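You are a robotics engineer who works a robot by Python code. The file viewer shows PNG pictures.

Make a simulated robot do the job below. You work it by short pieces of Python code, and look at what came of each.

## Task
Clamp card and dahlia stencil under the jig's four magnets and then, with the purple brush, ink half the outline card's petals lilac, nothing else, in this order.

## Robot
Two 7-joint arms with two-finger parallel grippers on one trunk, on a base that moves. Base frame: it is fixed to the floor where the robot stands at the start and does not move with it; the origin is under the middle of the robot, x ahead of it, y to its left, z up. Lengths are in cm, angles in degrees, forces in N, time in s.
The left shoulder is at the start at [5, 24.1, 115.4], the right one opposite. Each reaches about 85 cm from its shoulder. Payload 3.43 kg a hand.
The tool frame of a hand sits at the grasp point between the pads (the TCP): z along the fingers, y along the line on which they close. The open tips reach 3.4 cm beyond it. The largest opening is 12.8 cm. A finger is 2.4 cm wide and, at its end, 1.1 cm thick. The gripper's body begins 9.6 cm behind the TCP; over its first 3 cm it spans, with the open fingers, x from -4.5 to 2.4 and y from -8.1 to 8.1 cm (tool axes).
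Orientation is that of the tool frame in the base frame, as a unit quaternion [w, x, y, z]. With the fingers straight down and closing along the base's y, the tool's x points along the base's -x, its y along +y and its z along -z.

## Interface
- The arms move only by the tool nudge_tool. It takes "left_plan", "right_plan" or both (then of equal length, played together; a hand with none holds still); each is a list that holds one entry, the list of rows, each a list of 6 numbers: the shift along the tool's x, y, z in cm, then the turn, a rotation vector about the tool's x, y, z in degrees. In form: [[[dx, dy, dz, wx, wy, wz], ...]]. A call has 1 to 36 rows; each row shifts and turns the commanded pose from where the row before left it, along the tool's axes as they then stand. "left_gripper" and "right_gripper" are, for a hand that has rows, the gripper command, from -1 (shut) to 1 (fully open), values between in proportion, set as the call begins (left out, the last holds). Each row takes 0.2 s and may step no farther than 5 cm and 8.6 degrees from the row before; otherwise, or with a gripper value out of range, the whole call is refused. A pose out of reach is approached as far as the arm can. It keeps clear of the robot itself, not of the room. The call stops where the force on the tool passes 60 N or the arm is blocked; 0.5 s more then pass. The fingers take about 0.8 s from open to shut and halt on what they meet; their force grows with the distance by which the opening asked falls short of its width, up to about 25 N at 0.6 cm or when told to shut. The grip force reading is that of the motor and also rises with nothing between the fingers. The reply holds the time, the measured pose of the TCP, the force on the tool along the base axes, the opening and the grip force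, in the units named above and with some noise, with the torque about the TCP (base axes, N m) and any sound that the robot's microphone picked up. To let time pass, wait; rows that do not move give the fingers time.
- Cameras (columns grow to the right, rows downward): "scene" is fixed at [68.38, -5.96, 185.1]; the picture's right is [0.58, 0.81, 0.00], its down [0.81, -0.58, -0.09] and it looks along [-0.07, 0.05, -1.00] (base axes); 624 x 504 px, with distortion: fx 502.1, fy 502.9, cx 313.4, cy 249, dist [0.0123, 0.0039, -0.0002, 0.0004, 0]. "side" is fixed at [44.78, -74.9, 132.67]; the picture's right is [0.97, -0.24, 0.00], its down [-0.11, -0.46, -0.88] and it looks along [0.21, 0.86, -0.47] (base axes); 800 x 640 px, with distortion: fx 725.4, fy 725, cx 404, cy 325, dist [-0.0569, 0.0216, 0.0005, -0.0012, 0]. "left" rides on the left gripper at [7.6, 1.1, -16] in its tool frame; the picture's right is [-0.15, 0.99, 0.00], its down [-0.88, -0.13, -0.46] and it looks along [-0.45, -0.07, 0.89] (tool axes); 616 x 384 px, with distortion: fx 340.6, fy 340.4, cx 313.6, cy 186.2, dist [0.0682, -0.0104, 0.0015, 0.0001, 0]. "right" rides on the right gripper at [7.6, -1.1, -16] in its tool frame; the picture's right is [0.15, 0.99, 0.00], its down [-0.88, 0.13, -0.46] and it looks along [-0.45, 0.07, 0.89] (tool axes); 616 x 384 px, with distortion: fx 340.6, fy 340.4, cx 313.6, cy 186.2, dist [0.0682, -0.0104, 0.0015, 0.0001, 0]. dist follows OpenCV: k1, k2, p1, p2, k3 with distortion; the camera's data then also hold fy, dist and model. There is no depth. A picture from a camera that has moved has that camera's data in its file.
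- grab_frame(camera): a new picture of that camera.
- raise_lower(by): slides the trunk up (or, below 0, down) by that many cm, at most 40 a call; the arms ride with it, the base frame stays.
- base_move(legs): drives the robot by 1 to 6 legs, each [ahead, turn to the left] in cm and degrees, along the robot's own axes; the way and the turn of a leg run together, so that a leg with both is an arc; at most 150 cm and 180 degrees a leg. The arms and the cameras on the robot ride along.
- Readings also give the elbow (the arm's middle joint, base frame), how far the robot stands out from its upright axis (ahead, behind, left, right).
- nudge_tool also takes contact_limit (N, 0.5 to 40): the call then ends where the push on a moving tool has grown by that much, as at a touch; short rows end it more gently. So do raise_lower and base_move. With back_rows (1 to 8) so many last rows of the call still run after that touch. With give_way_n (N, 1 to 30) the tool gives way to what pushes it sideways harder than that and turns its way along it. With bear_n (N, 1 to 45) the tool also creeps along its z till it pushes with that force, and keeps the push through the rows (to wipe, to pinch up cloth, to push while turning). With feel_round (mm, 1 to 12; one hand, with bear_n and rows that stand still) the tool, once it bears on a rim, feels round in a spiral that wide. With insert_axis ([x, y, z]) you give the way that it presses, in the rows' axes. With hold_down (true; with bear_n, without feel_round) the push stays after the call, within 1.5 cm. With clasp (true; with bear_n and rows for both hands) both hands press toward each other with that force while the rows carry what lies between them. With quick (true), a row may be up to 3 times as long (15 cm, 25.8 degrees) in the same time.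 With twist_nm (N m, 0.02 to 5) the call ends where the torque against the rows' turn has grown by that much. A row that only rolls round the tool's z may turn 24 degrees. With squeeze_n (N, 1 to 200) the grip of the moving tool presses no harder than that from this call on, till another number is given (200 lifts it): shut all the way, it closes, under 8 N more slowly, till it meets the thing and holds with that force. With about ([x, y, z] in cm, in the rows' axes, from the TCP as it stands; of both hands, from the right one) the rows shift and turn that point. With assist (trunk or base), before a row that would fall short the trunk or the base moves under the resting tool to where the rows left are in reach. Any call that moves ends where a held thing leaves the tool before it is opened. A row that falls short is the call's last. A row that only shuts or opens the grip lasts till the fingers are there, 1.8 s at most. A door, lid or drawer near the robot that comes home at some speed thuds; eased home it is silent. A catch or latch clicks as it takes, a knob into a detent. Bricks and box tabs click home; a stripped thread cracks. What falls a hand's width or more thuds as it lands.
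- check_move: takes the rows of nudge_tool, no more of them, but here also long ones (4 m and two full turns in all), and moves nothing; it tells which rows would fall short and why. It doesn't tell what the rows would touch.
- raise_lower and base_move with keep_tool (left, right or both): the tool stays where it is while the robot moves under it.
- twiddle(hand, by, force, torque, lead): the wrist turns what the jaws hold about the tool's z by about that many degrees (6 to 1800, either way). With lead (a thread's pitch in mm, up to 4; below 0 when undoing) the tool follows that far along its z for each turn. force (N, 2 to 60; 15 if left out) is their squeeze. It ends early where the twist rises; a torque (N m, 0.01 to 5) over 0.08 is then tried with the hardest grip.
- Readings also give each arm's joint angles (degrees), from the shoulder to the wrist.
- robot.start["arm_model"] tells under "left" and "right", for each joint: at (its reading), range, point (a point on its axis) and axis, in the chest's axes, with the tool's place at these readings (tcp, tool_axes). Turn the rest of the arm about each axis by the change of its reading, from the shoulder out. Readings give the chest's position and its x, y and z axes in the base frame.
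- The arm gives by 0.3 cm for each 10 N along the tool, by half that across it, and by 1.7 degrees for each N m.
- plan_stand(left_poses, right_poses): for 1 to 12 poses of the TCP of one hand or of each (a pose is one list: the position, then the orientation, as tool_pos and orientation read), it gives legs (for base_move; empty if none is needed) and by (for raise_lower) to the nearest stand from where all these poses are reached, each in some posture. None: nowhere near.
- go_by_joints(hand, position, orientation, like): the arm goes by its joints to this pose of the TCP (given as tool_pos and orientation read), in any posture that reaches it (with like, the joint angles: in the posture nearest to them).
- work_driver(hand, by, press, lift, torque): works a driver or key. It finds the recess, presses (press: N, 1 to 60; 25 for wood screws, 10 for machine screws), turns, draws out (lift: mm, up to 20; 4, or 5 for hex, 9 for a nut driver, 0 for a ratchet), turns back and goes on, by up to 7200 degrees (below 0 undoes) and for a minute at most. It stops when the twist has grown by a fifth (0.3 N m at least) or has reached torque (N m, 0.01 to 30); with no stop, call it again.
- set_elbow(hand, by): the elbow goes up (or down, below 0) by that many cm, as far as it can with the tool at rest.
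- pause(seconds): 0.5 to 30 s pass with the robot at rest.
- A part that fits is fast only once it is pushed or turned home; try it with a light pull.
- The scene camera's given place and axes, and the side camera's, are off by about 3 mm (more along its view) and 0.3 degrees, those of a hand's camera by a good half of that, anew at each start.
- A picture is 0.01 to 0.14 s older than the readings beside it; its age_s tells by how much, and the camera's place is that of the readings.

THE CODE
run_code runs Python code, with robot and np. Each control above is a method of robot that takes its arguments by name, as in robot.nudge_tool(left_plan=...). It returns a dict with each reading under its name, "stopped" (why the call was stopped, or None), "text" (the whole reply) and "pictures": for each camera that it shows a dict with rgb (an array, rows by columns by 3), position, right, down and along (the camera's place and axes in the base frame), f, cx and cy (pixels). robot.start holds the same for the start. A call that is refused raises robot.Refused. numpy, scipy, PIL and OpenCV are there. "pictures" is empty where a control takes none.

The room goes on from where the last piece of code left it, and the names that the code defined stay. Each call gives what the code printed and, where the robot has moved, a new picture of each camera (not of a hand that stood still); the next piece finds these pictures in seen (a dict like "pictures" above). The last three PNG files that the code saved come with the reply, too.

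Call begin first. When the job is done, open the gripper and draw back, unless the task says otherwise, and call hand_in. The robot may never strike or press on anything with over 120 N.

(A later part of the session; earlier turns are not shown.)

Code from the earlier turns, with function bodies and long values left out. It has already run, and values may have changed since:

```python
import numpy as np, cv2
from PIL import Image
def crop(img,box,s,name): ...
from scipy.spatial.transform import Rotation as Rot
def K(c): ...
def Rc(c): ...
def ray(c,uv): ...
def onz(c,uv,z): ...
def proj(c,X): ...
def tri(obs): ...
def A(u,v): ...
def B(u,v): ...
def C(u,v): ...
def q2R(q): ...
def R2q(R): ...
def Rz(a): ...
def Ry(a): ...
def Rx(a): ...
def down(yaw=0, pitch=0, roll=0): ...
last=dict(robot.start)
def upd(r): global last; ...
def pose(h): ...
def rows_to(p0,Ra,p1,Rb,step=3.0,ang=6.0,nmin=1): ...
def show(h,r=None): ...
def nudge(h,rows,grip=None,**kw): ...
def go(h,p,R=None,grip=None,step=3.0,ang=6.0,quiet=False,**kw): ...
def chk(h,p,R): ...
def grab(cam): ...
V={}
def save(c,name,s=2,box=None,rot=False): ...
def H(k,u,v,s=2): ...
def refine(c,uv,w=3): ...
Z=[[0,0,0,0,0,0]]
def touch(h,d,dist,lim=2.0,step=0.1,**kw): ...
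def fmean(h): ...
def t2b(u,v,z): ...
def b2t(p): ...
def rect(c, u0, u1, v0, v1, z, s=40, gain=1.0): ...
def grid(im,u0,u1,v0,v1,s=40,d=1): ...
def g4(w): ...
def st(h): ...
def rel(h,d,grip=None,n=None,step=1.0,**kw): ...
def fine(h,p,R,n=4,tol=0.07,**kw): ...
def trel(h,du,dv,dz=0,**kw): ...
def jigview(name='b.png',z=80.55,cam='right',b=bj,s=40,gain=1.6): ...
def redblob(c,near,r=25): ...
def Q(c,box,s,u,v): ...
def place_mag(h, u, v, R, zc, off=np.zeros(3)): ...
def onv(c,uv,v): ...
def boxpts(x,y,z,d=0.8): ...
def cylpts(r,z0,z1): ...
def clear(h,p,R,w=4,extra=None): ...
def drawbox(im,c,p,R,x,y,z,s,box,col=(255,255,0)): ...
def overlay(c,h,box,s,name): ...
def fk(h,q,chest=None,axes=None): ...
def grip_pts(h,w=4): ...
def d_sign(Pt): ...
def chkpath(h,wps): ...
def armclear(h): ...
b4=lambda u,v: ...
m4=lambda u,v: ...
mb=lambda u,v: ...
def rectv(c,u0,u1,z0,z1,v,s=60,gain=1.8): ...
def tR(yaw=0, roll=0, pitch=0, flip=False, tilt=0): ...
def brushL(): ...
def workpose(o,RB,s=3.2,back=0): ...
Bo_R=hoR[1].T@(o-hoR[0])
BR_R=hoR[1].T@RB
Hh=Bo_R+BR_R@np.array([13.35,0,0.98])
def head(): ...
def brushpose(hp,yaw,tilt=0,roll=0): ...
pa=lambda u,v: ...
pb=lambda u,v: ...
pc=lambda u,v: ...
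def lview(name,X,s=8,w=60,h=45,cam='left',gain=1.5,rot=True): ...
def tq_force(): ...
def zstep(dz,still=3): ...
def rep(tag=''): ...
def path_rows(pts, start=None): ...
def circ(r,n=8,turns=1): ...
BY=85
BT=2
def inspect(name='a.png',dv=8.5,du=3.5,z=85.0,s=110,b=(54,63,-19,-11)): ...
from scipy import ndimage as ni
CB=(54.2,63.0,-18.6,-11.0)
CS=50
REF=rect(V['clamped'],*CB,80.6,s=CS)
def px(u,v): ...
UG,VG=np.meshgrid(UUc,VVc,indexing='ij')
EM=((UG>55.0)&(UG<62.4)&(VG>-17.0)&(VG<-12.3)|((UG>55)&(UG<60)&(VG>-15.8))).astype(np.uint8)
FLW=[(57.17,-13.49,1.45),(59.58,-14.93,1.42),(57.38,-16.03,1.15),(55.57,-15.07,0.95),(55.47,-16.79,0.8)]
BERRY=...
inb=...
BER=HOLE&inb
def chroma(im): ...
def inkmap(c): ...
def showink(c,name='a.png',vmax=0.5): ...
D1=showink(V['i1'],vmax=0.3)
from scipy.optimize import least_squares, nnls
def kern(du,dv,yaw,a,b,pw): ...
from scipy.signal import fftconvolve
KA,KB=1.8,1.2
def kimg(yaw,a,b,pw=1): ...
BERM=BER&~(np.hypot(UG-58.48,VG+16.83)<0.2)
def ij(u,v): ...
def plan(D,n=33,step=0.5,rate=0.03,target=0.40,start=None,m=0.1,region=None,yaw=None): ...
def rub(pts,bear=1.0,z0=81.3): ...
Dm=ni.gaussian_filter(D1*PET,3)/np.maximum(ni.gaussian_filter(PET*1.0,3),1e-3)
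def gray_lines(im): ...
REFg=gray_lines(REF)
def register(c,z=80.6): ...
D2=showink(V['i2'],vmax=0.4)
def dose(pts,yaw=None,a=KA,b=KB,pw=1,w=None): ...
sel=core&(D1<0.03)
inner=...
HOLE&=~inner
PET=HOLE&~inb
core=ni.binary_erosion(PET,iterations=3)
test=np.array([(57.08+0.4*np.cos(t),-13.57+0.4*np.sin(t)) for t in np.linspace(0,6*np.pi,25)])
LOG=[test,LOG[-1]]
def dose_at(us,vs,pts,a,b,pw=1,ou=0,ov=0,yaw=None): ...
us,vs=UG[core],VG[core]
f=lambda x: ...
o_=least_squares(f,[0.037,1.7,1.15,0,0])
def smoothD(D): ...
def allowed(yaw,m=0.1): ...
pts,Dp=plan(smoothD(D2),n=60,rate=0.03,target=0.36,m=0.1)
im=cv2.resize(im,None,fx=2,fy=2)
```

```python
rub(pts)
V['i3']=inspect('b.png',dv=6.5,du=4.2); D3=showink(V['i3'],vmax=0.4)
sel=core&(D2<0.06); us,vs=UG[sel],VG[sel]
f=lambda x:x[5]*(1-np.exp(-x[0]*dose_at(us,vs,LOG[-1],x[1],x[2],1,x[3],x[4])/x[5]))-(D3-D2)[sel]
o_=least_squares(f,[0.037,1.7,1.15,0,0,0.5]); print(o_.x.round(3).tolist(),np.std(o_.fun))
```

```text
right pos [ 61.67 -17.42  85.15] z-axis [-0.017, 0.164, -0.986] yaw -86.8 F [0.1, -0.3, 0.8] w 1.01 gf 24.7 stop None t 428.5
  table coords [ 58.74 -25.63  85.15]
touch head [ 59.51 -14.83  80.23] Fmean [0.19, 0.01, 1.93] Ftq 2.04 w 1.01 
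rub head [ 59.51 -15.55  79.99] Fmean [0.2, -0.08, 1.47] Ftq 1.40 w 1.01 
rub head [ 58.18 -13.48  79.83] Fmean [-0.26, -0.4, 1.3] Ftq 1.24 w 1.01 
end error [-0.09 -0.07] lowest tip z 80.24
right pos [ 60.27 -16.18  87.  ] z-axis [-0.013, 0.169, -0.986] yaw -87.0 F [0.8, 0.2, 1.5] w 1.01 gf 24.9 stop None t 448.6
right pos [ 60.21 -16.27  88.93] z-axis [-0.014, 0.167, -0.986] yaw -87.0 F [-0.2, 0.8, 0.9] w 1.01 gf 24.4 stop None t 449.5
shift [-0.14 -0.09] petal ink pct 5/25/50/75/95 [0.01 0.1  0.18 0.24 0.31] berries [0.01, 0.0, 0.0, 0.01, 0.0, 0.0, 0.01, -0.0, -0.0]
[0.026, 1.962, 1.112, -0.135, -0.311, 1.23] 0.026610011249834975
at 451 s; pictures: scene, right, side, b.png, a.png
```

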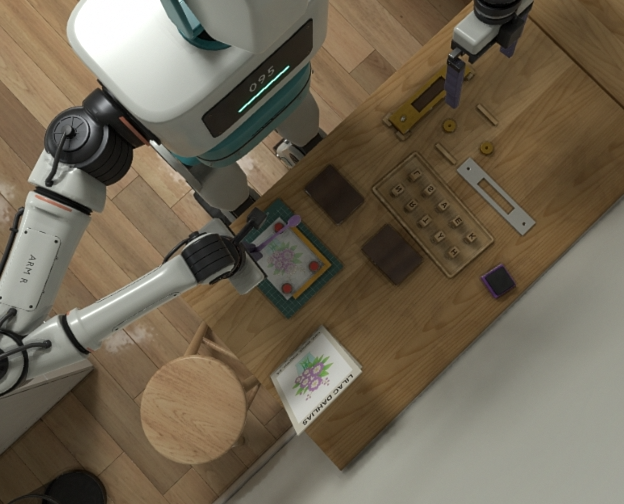

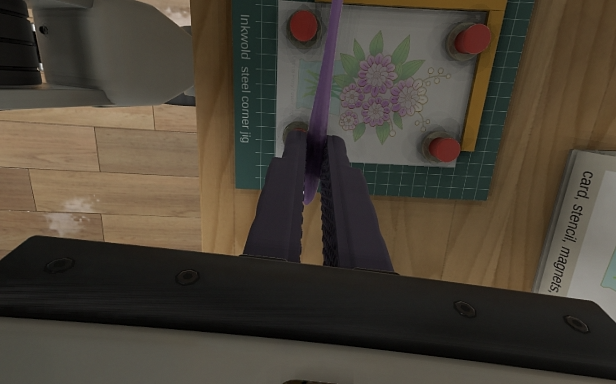

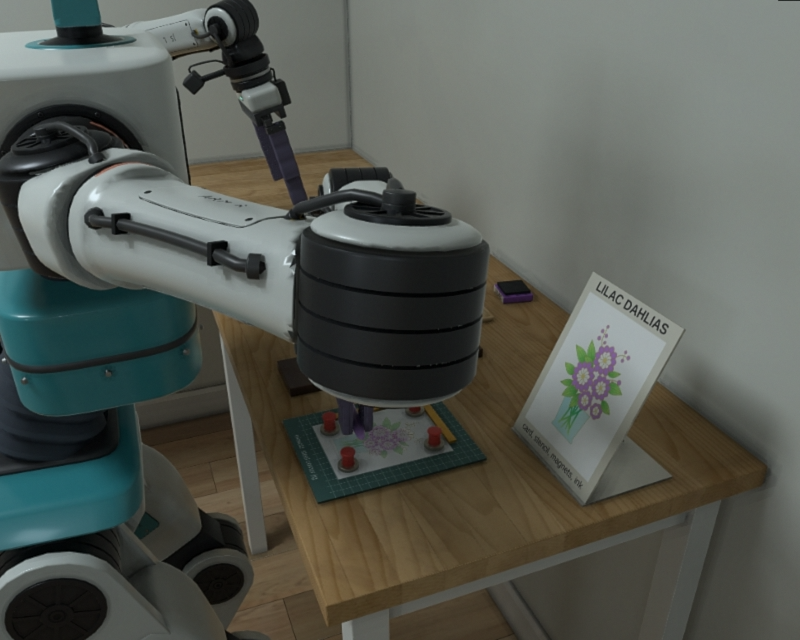

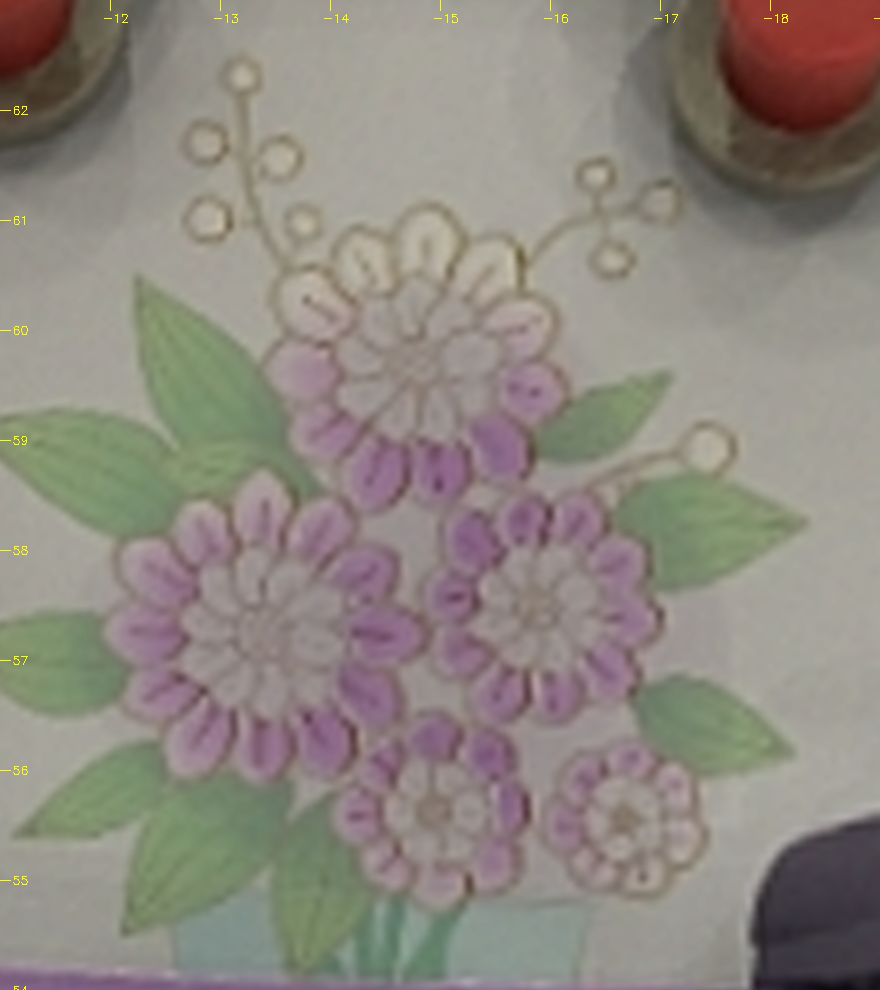

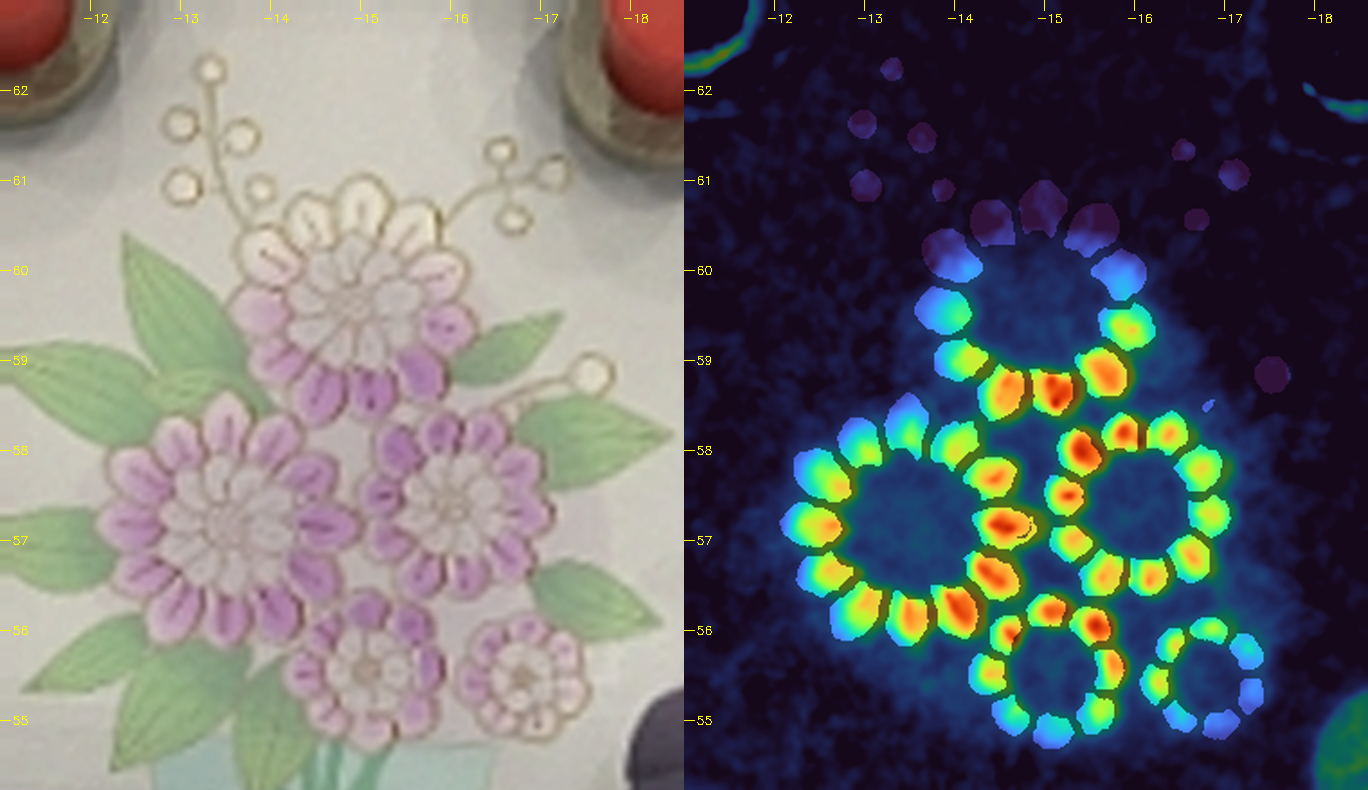

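```python
PIV=0.0
def pivot(dz):
    # head has risen by dz relative to the model: turn the brush model about the grip centre
    global Bo_R,BR_R,Hh,PIV
    c0=np.array([0,0,2.8]); ang=dz/np.linalg.norm(Hh-c0); Rm=Rot.from_rotvec([0,ang,0]).as_matrix()
    Bo_R=c0+Rm@(Bo_R-c0); BR_R=Rm@BR_R; Hh=c0+Rm@(Hh-c0); PIV+=np.degrees(ang); print('pivot now %.1f deg'%PIV)
z_=head()[2]; pivot(0.76); print(head()[2]-z_)
BT=3
def reload(turns=2,r_=0.45):
    if head()[2]<84.5: rel('right',[0,0,85-head()[2]],step=1)
    go('right',*brushpose(t2b(70,-5,90),65,BT),step=3,quiet=True)
    go('right',*brushpose(t2b(88,11,87),45,BT),step=3,quiet=True)
    p,R=brushpose(t2b(91.15,14.85,83.2),45,BT); go('right',p,R,step=1.5,quiet=True); fine('right',p,R,n=2)
    for i in range(14):
        zstep(-0.4 if i==0 else -0.12,2)
        if last['right_mean force'][2]>0.6 and tq_force()>0.5: break
    rep('pad touch')
    r=nudge('right',path_rows(circ(r_,8,turns)+[(0,0,0)]*2),bear_n=1.0);rep('pad')
    rel('right',[0,0,2.5],step=0.8)
    go('right',*brushpose(t2b(87,10,88),45,BT),step=2.5,quiet=True)
    go('right',*brushpose(t2b(70,-5,90),65,BT),step=3,quiet=True)
    go('right',*brushpose(t2b(57.5,-14,85.5),BY,BT),step=3); armclear('right')
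reload()
save(grab('scene'),'a.png',14,(472,256,524,308))
```

```text
pivot now 4.2 deg
0.7569608372920698
right pos [82.07 18.67 87.44] z-axis [0.041, 0.07, -0.997] yaw -127.0 F [0.9, 0.1, 0.2] w 1.01 gf 24.7 stop None t 456.5
  table coords [83.84  7.36 87.44]
pad touch head [91.18 15.05 81.94] Fmean [-0.14, 0.18, 1.26] Ftq 2.13 w 1.01 
pad head [91.17 15.06 81.93] Fmean [-0.14, 0.18, 1.26] Ftq 2.34 w 1.01 
right pos [82.   18.68 88.54] z-axis [0.04, 0.071, -0.997] yaw -126.8 F [-0.1, 0.2, -0.4] w 1.01 gf 24.8 stop None t 468.0
right pos [ 59.54 -16.64  89.43] z-axis [-0.004, 0.08, -0.997] yaw -86.8 F [-0.4, -1.2, 0.2] w 1.01 gf 24.5 stop None t 473.4
  elbow [ 42.   -52.86 116.45] wrist [ 56.56 -26.46 112.95] forearm-sign 23.9 joints [93.9, 71.5, -100.7, 136.3, -92.6, 79.8, -20.4] hand (33.4, 14.6, 5.9)
at 473 s; pictures: scene, right, side, a.png
```

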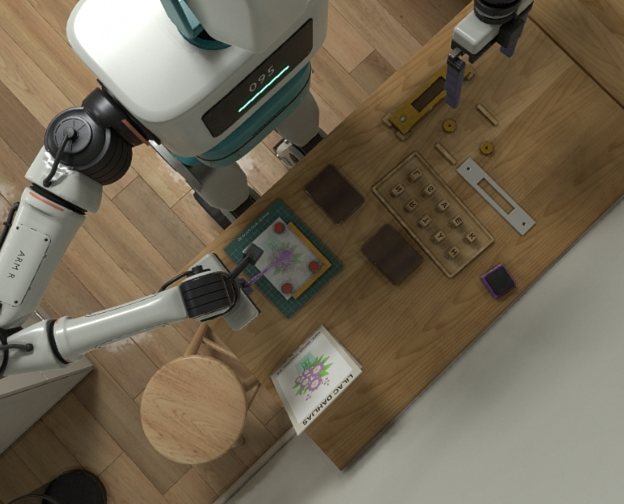

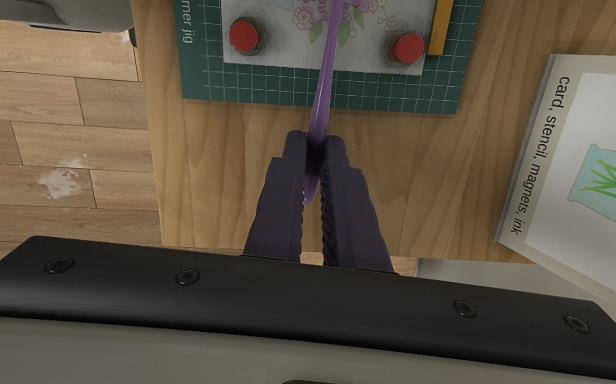

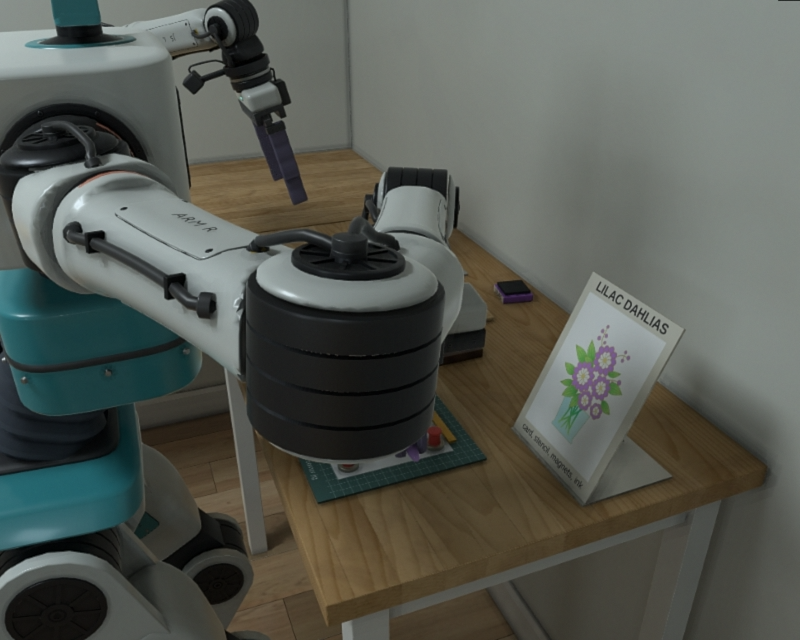

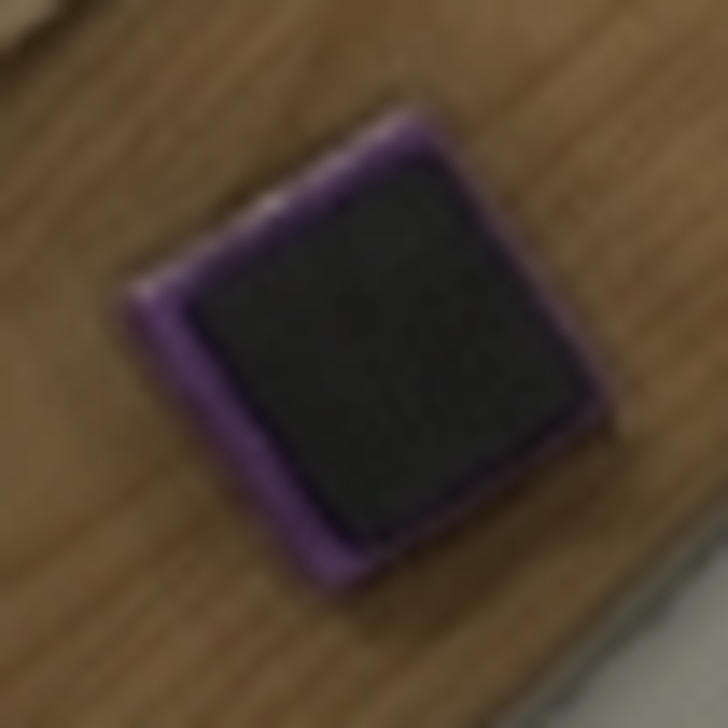

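```python
KA,KB=1.38,1.0
def rub(pts,bear=1.0,z0=81.4,cal=True):
    if head()[2]<83.3: rel('right',[0,0,83.6-head()[2]],step=1)
    p,R=brushpose(t2b(pts[0][0],pts[0][1],max(head()[2],83.5)),BY,BT); go('right',p,R,step=2.5,quiet=True)
    p,R=brushpose(t2b(pts[0][0],pts[0][1],z0),BY,BT); go('right',p,R,step=1,quiet=True); fine('right',p,R,n=3)
    for i in range(16):
        zstep(-0.3 if i==0 else -0.11,2)
        if last['right_mean force'][2]>0.5 and tq_force()>0.5: break
    rep('touch')
    h0=b2t(head())[:2]
    rows=path_rows([(q[0]-h0[0],q[1]-h0[1],0) for q in pts[1:]])
    while rows:
        r=nudge('right',rows[:34]+Z*2,bear_n=bear); rows=rows[34:]; rep('rub')
    print('end error',b2t(head())[:2]-pts[-1],'lowest tip z %.2f'%min((pose('right')[0]+pose('right')[1]@np.array([x,0,3.4]))[2] for x in (-1.2,1.2)))
    dz=80.62-0.04*tq_force()-head()[2]
    LOG.append(np.array(pts)); rel('right',[0,0,3.2],step=0.8)
    if cal and dz>0.12: pivot(dz)
def dens(wp,step=0.45):
    wp=np.array(wp,float); L=np.r_[0,np.cumsum(np.linalg.norm(np.diff(wp,axis=0),axis=1))]
    s_=np.linspace(0,L[-1],int(np.ceil(L[-1]/step))+1); return np.c_[np.interp(s_,L,wp[:,0]),np.interp(s_,L,wp[:,1])]
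def loop(c,ru,rv,n=1,a0=0):
    return [(c[0]+ru*np.cos(t+a0),c[1]+rv*np.sin(t+a0)) for t in np.linspace(0,2*np.pi*n,12*n+1)]
def bmargin(pts,yaw=None):
    yaw=BY if yaw is None else yaw
    bu,bv=UG[BERM],VG[BERM]; c,s_=np.cos(np.radians(yaw)),np.sin(np.radians(yaw)); out=[]
    for q in pts:
        du,dv=bu-q[0],bv-q[1]; x=du*c+dv*s_; y=-du*s_+dv*c
        rho=np.sqrt((x/KA)**2+(y/KB)**2); out.append((np.hypot(du,dv)*(1-1/rho)).min())
    return np.array(out)
wp=loop((55.4,-17.0),0.45,0.35,2,np.pi)+[(54.9,-16.2),(54.9,-14.6),(55.3,-14.2),(55.9,-13.2),(56.3,-12.5),(57.2,-12.3),(58.0,-12.5),(58.4,-13.1),(58.4,-13.6),(58.1,-12.9),(57.6,-12.3),(56.7,-12.4),(56.0,-12.9),(55.4,-13.9),(54.9,-14.8),(54.9,-16.5),(55.4,-17.3)]
pts=dens(wp); print(len(pts),bmargin(pts).min())
rub(pts)
V['i4']=inspect('b.png',dv=6.5,du=4.2); D4=showink(V['i4'],vmax=0.4)
```

```text
48 1.3687822626324315
right pos [ 57.31 -19.96  85.65] z-axis [-0.008, 0.079, -0.997] yaw -86.9 F [0.1, -1.3, -0.1] w 1.01 gf 24.2 stop None t 476.6
  table coords [ 54.07 -27.55  85.65]
touch head [ 54.95 -16.93  80.53] Fmean [0.0, -0.15, 1.23] Ftq 1.13 w 1.01 
rub head [ 56.99 -12.41  80.1 ] Fmean [-0.03, -0.23, 0.85] Ftq 1.23 w 1.01 
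rub head [ 55.34 -17.45  80.  ] Fmean [0.2, 0.2, 1.44] Ftq 0.84 w 1.01 
end error [-0.06 -0.15] lowest tip z 80.67
right pos [ 57.82 -20.04  87.23] z-axis [-0.006, 0.083, -0.997] yaw -87.4 F [-0.1, -0.8, 0.8] w 1.01 gf 24.4 stop None t 494.0
pivot now 7.4 deg
right pos [ 57.73 -20.19  88.63] z-axis [-0.008, 0.082, -0.997] yaw -87.4 F [-0.3, 0.1, 0.1] w 1.01 gf 24.7 stop None t 494.7
shift [-0.15  0.  ] petal ink pct 5/25/50/75/95 [0.01 0.15 0.22 0.28 0.35] berries [0.01, 0.0, 0.01, -0.0, 0.01, 0.01, 0.0, 0.01, 0.0]
at 496 s; pictures: scene, right, side, b.png, a.png
```

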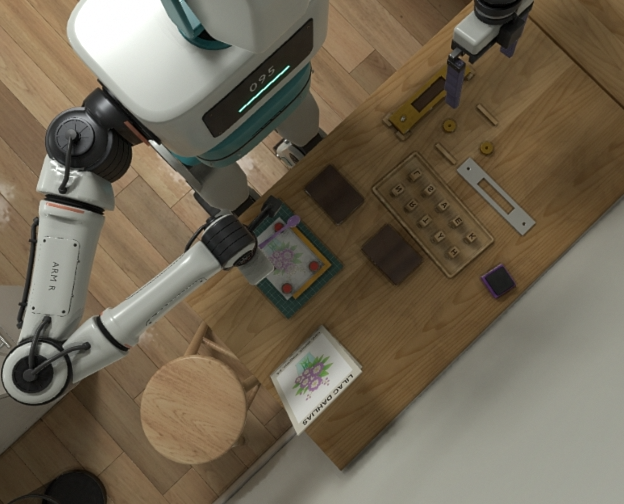

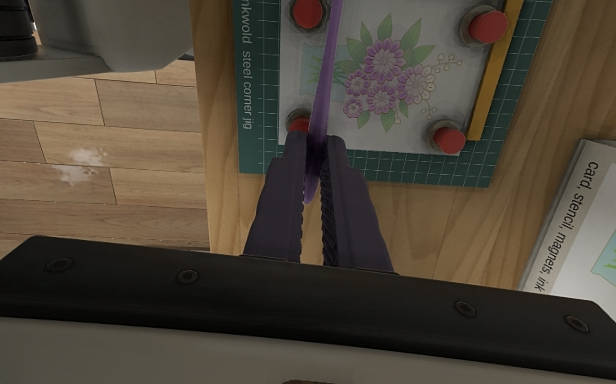

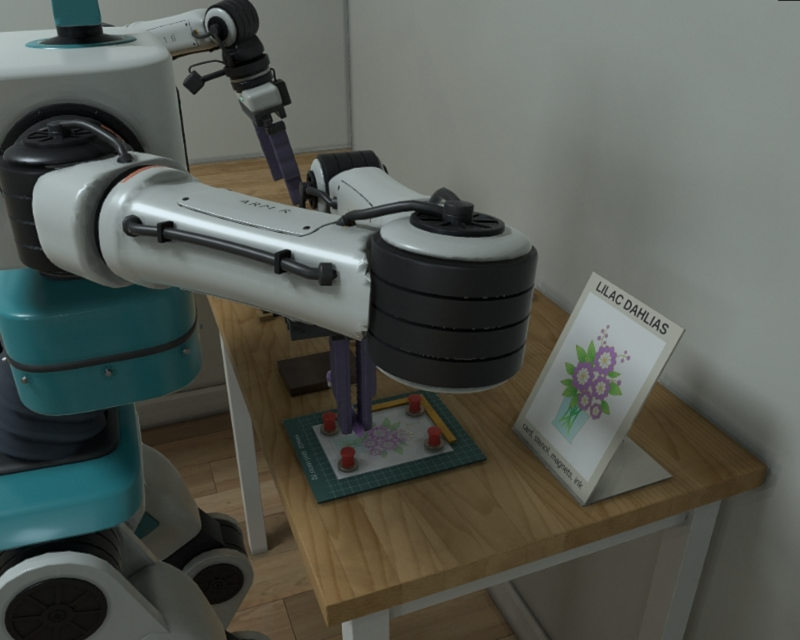

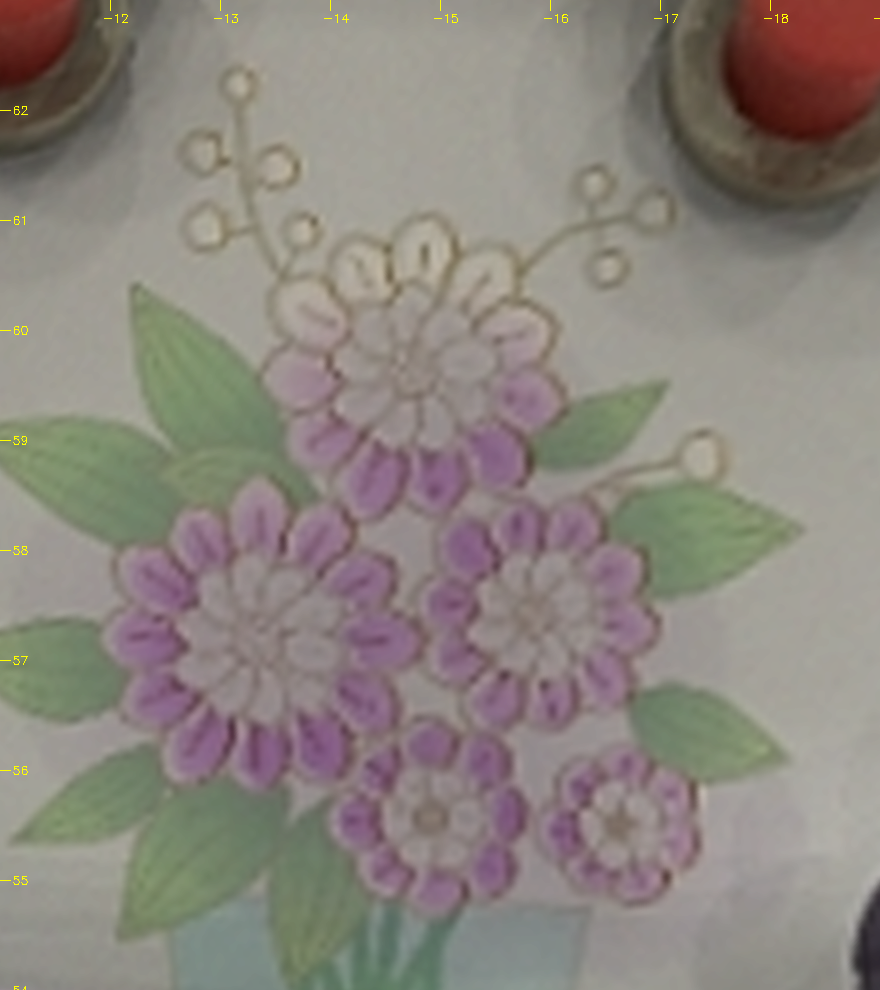

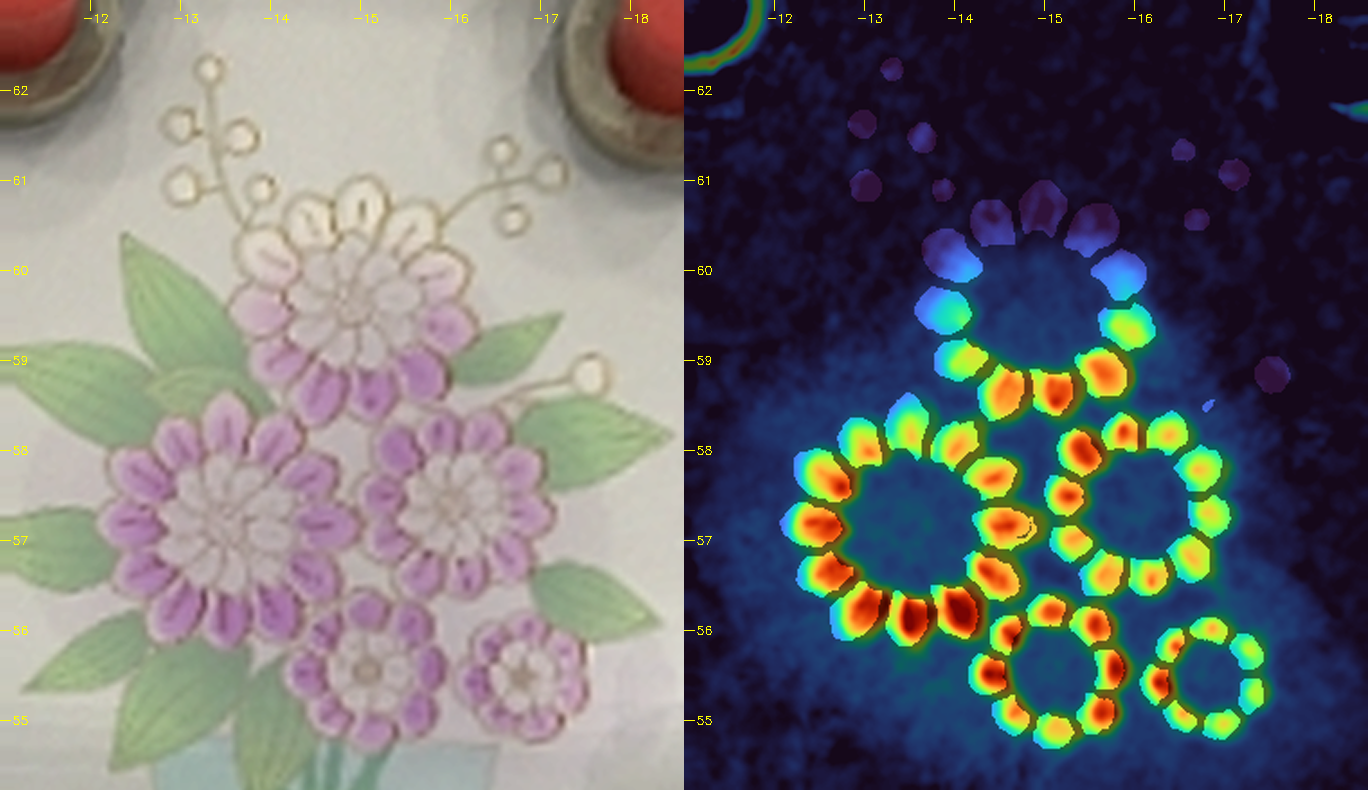

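```python
print(head(), PIV)
```

```text
[54.16 -0.79 84.87] 7.429387616314905
at 496 s; pictures: none, as the robot has not moved
```

```python
c=inspect('b.png',dv=6.5,du=4.2); D4=showink(c,vmax=0.4)
print(BERRY, KA,KB)
print(bmargin([(60.1,-15.2),(59.7,-14.2),(59.9,-14.6),(60.0,-14.8),(60.1,-14.8),(59.3,-14.2),(59.8,-14.2),(59.6,-14.0),(59.9,-15.3),(60.1,-15.0)]))
```

```text
shift [-0.28 -0.05] petal ink pct 5/25/50/75/95 [0.01 0.15 0.22 0.28 0.35] berries [0.01, 0.0, 0.0, 0.01, 0.0, 0.0, 0.01, 0.0, 0.01]
[(62.22, -13.32), (61.62, -13.0), (61.47, -13.68), (60.94, -13.03), (60.87, -13.88), (61.32, -16.56), (61.07, -17.12), (60.55, -16.7), (58.85, -17.54), (58.48, -16.83)] 1.38 1.0
[ 0.12  0.08 -0.03 -0.03 -0.12  0.48 -0.02  0.17  0.15 -0.  ]
at 497 s; pictures: scene, side, b.png, a.png
```

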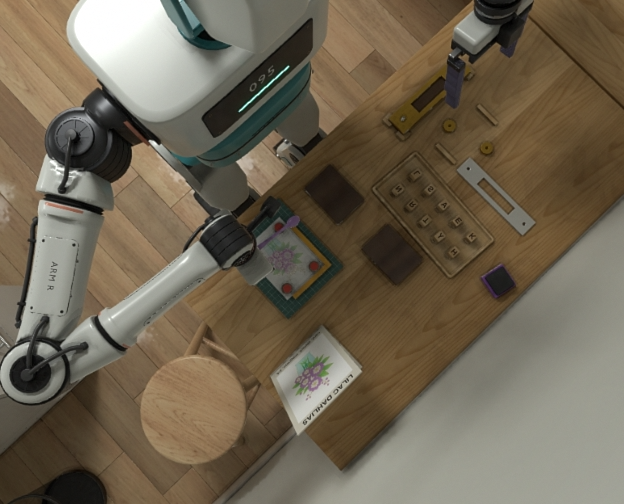

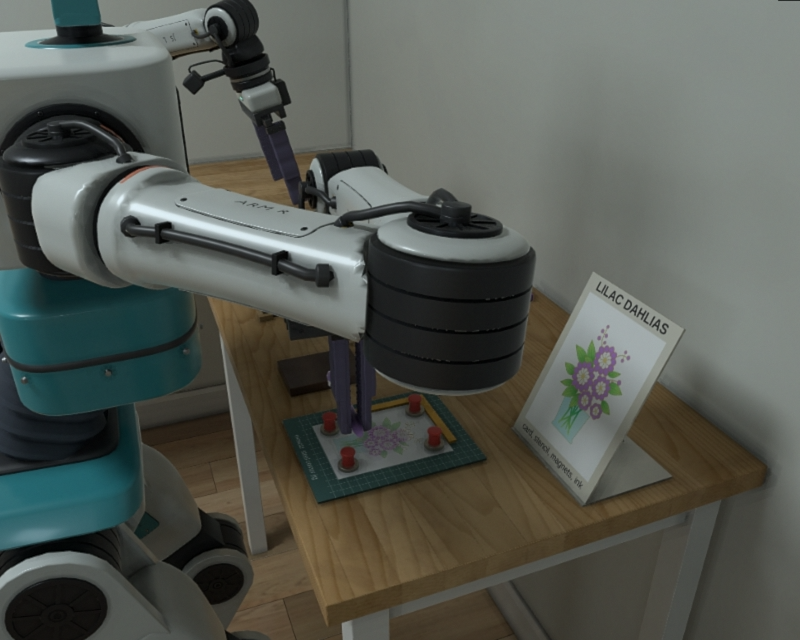

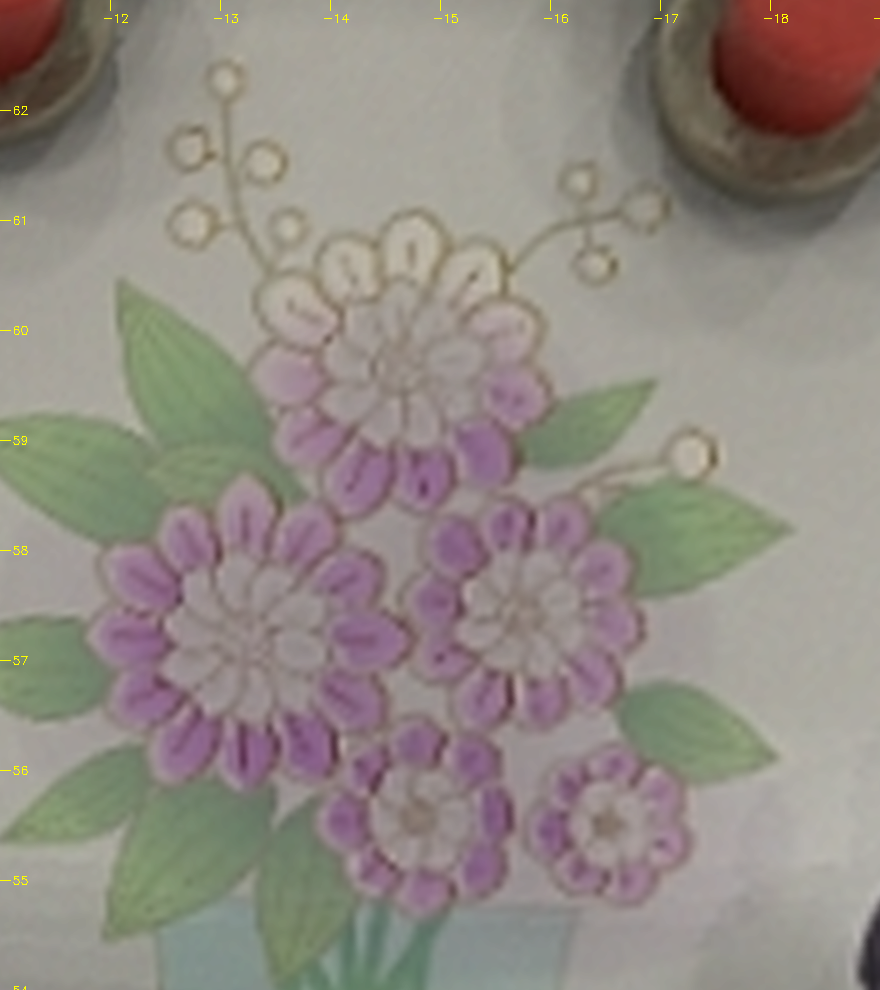

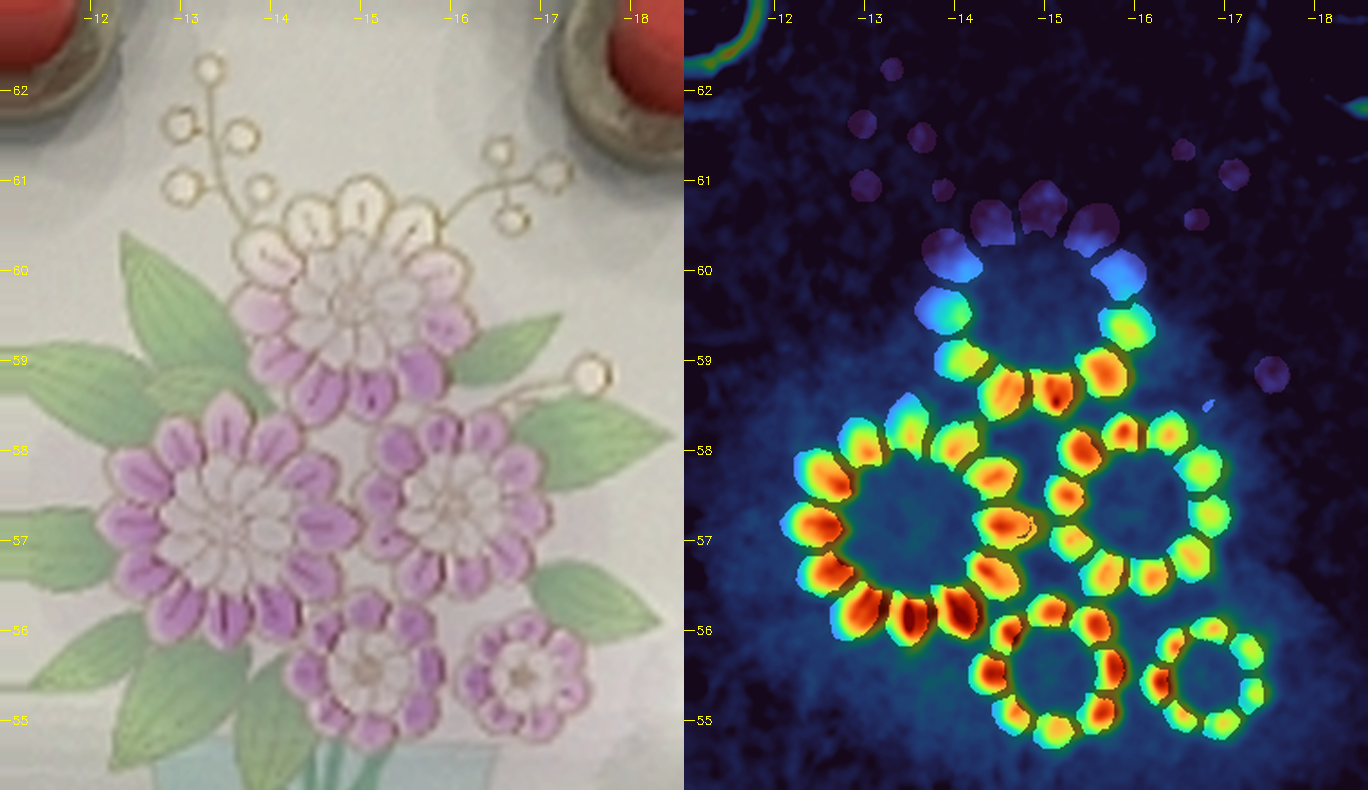

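```python
print('areas',PET.sum()/CS**2,BER.sum()/CS**2,HOLE.sum()/CS**2)
print([ (l[:,0].min().round(2),l[:,0].max().round(2),l[:,1].min().round(2),l[:,1].max().round(2),len(l)) for l in LOG])
Ds=smoothD(D4)
top=PET&(np.hypot(UG-59.58,VG+14.93)<1.6)&(UG>58.8)
for yw in (85,60,45,20,0):
    pts,Dp=plan(Ds,n=60,step=0.35,target=0.33,m=0.08,region=UG>59.2,yaw=yw)
    print(yw,np.percentile(Dp[top],[2,10,25,50,90]).round(2),pts.min(0),pts.max(0))
```

```text
areas 8.642 0.7104 9.3524
[(np.float64(56.68), np.float64(57.48), np.float64(-13.97), np.float64(-13.17), 25), (np.float64(55.5), np.float64(57.79), np.float64(-16.34), np.float64(-12.89), 35), (np.float64(55.19), np.float64(59.67), np.float64(-16.68), np.float64(-13.16), 61), (np.float64(54.9), np.float64(58.4), np.float64(-17.35), np.float64(-12.32), 48)]
85 [0.02 0.04 0.11 0.24 0.37] [ 59.21 -15.96] [ 60.15 -12.25]
60 [0.03 0.06 0.11 0.23 0.37] [ 59.2  -15.98] [ 60.25 -12.23]
45 [0.05 0.09 0.14 0.23 0.48] [ 59.21 -16.07] [ 60.45 -12.22]
20 [0.06 0.11 0.16 0.21 0.34] [ 59.2  -15.48] [ 60.59 -12.2 ]
0 [0.07 0.12 0.17 0.23 0.35] [ 59.21 -16.01] [ 60.53 -12.33]
at 497 s; pictures: none, as the robot has not moved
```

```python
print('Hh',Hh, b2t(pose('right')[0]), b2t(head()))
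arc=[(59.5,-13.95),(59.66,-14.2),(59.75,-14.55),(59.93,-14.95),(60.08,-15.2),(59.85,-15.28),(59.8,-14.95),(59.62,-14.5),(59.42,-14.15)]
wp=arc*5+[arc[0]]
pts=dens(wp,0.36)
print(len(pts),bmargin(pts).min(),np.linalg.norm(np.diff(pts,axis=0),axis=1).sum())
rub(pts)
c=inspect('b.png',dv=6.5,du=4.2); D5=showink(c,vmax=0.4)
```

```text
Hh [10.24 -0.04  4.48] [ 52.65 -18.51  89.38] [53.5  -8.2  85.14]
44 0.0944004947237413 13.769990824873766
right pos [ 61.5  -16.06  85.62] z-axis [-0.009, 0.022, -1.0] yaw -86.8 F [0.3, 0.7, -0.2] w 1.01 gf 24.4 stop None t 499.8
  table coords [ 58.75 -24.26  85.62]
touch head [ 59.55 -14.07  80.57] Fmean [-0.35, 0.02, 0.89] Ftq 1.07 w 1.01 
rub head [ 59.43 -13.89  80.31] Fmean [0.0, -0.06, 1.42] Ftq 1.46 w 1.01 
rub head [ 59.49 -13.84  80.08] Fmean [-0.07, -0.07, 0.63] Ftq 0.37 w 1.01 
end error [-0.01  0.11] lowest tip z 80.89
right pos [ 61.56 -16.03  87.48] z-axis [-0.01, 0.021, -1.0] yaw -86.8 F [0.7, 0.6, 0.5] w 1.01 gf 23.9 stop None t 515.7
pivot now 10.3 deg
right pos [ 61.4  -15.99  88.78] z-axis [-0.01, 0.021, -1.0] yaw -86.8 F [-1.1, -0.5, 0.4] w 1.01 gf 24.4 stop None t 516.5
shift [-0.21  0.03] petal ink pct 5/25/50/75/95 [0.12 0.18 0.24 0.3  0.37] berries [0.01, 0.01, -0.0, 0.01, 0.01, 0.01, 0.01, -0.0, -0.0]
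at 518 s; pictures: scene, side, b.png, a.png
```

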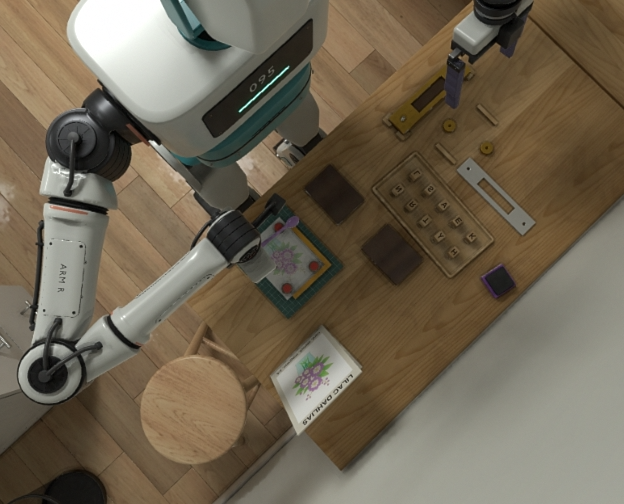

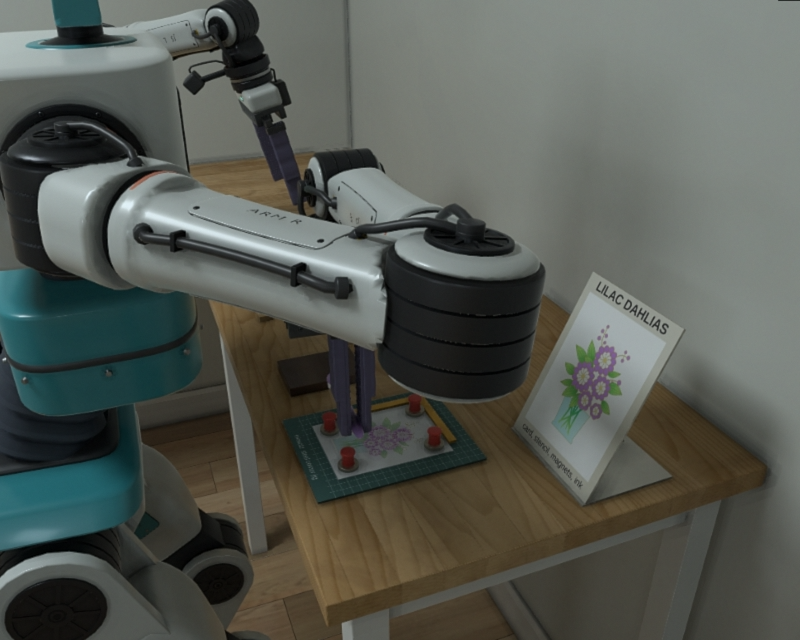

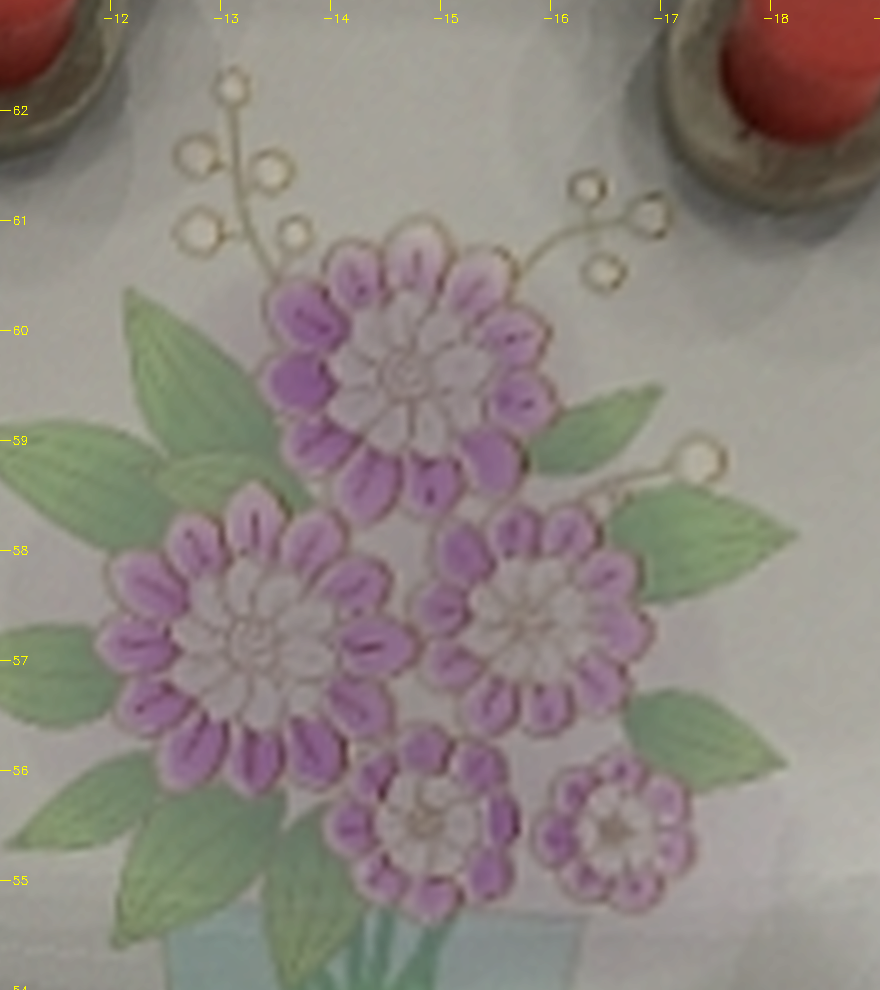

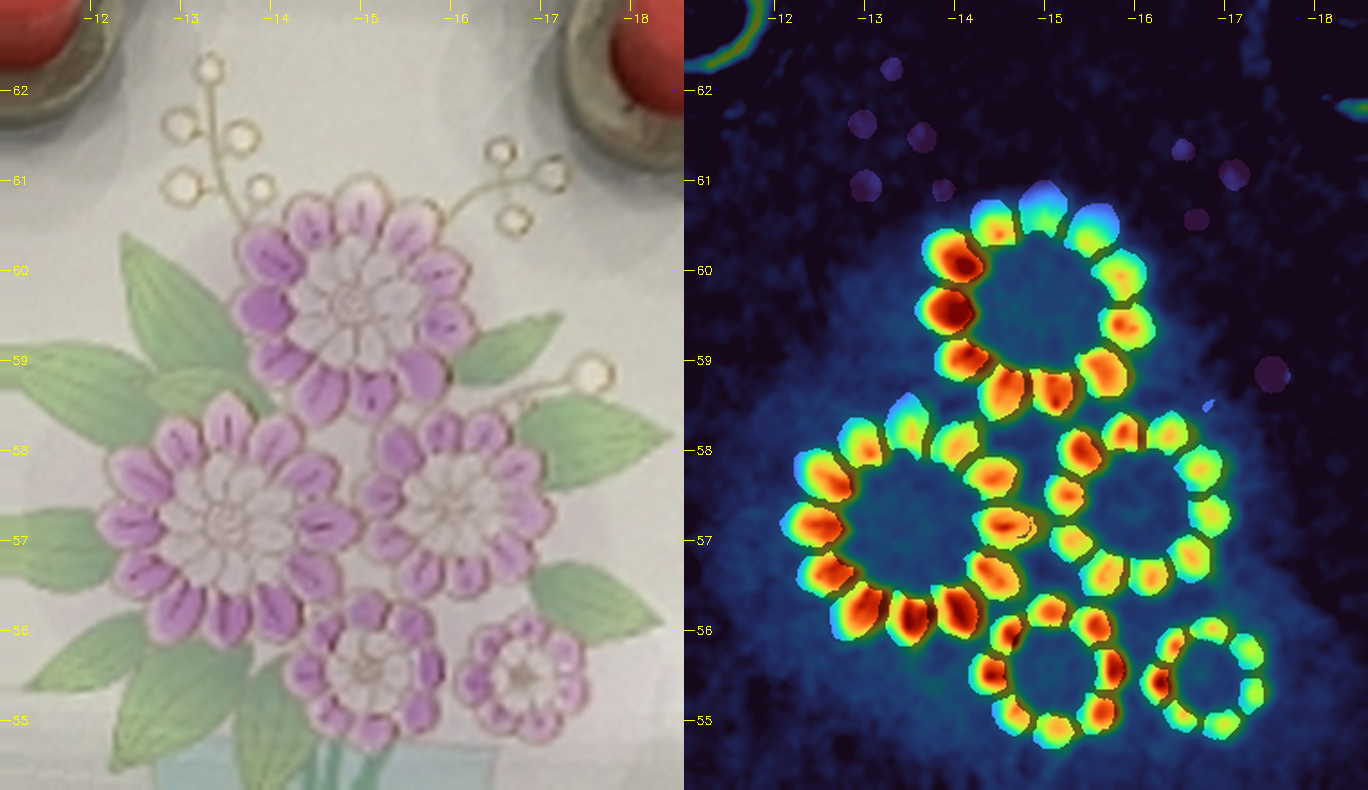

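```python
from scipy.optimize import least_squares
dD=D5-D4
sel=ni.binary_erosion(PET|BER,iterations=3)&(UG>58.3)
pp=LOG[-1]; mids=(pp[1:]+pp[:-1])/2; ls=np.linalg.norm(np.diff(pp,axis=0),axis=1)
uu,vv=UG[sel],VG[sel]
def sat(x,S): return S*(1-np.exp(-x/S))
def unsat(d,S): return -S*np.log(1-np.clip(d,0,S*0.97)/S)
def mod(x):
    du,dv,a,b,rate,pw,S=x
    dose=sum(l*kern(uu-m[0]-du,vv-m[1]-dv,BY,a,b,pw) for m,l in zip(mids,ls))*rate
    return sat(unsat(D4[sel],S)+dose,S)
r=least_squares(lambda x:mod(x)-D5[sel],[0,0,1.35,0.95,0.04,1,0.6],bounds=([-.5,-.5,0.8,0.6,0,0.2,0.4],[.5,.5,2,1.6,1,3,3]))
print(r.x,np.sqrt(np.mean(r.fun**2)))
r=least_squares(lambda x:mod([x[0],x[1],1.38,1.0,x[2],1,x[3]])-D5[sel],[0,0,0.04,0.6],bounds=([-.5,-.5,0,0.4],[.5,.5,1,3]))
print(r.x,np.sqrt(np.mean(r.fun**2)))
col=cv2.applyColorMap(np.clip(ni.gaussian_filter(dD,2)/0.15*255,0,255).astype(np.uint8),cv2.COLORMAP_TURBO)[...,::-1].copy()
Image.fromarray(grid(cv2.resize(col,None,fx=2,fy=2),*CB,s=CS*2)).save('a.png')
```

```text
[ 0.07 -0.01  1.43  1.    0.03  0.7   3.  ] 0.02433559401499168
[ 0.07 -0.02  0.04  1.16] 0.02598739206221318
at 518 s; pictures: a.png
```

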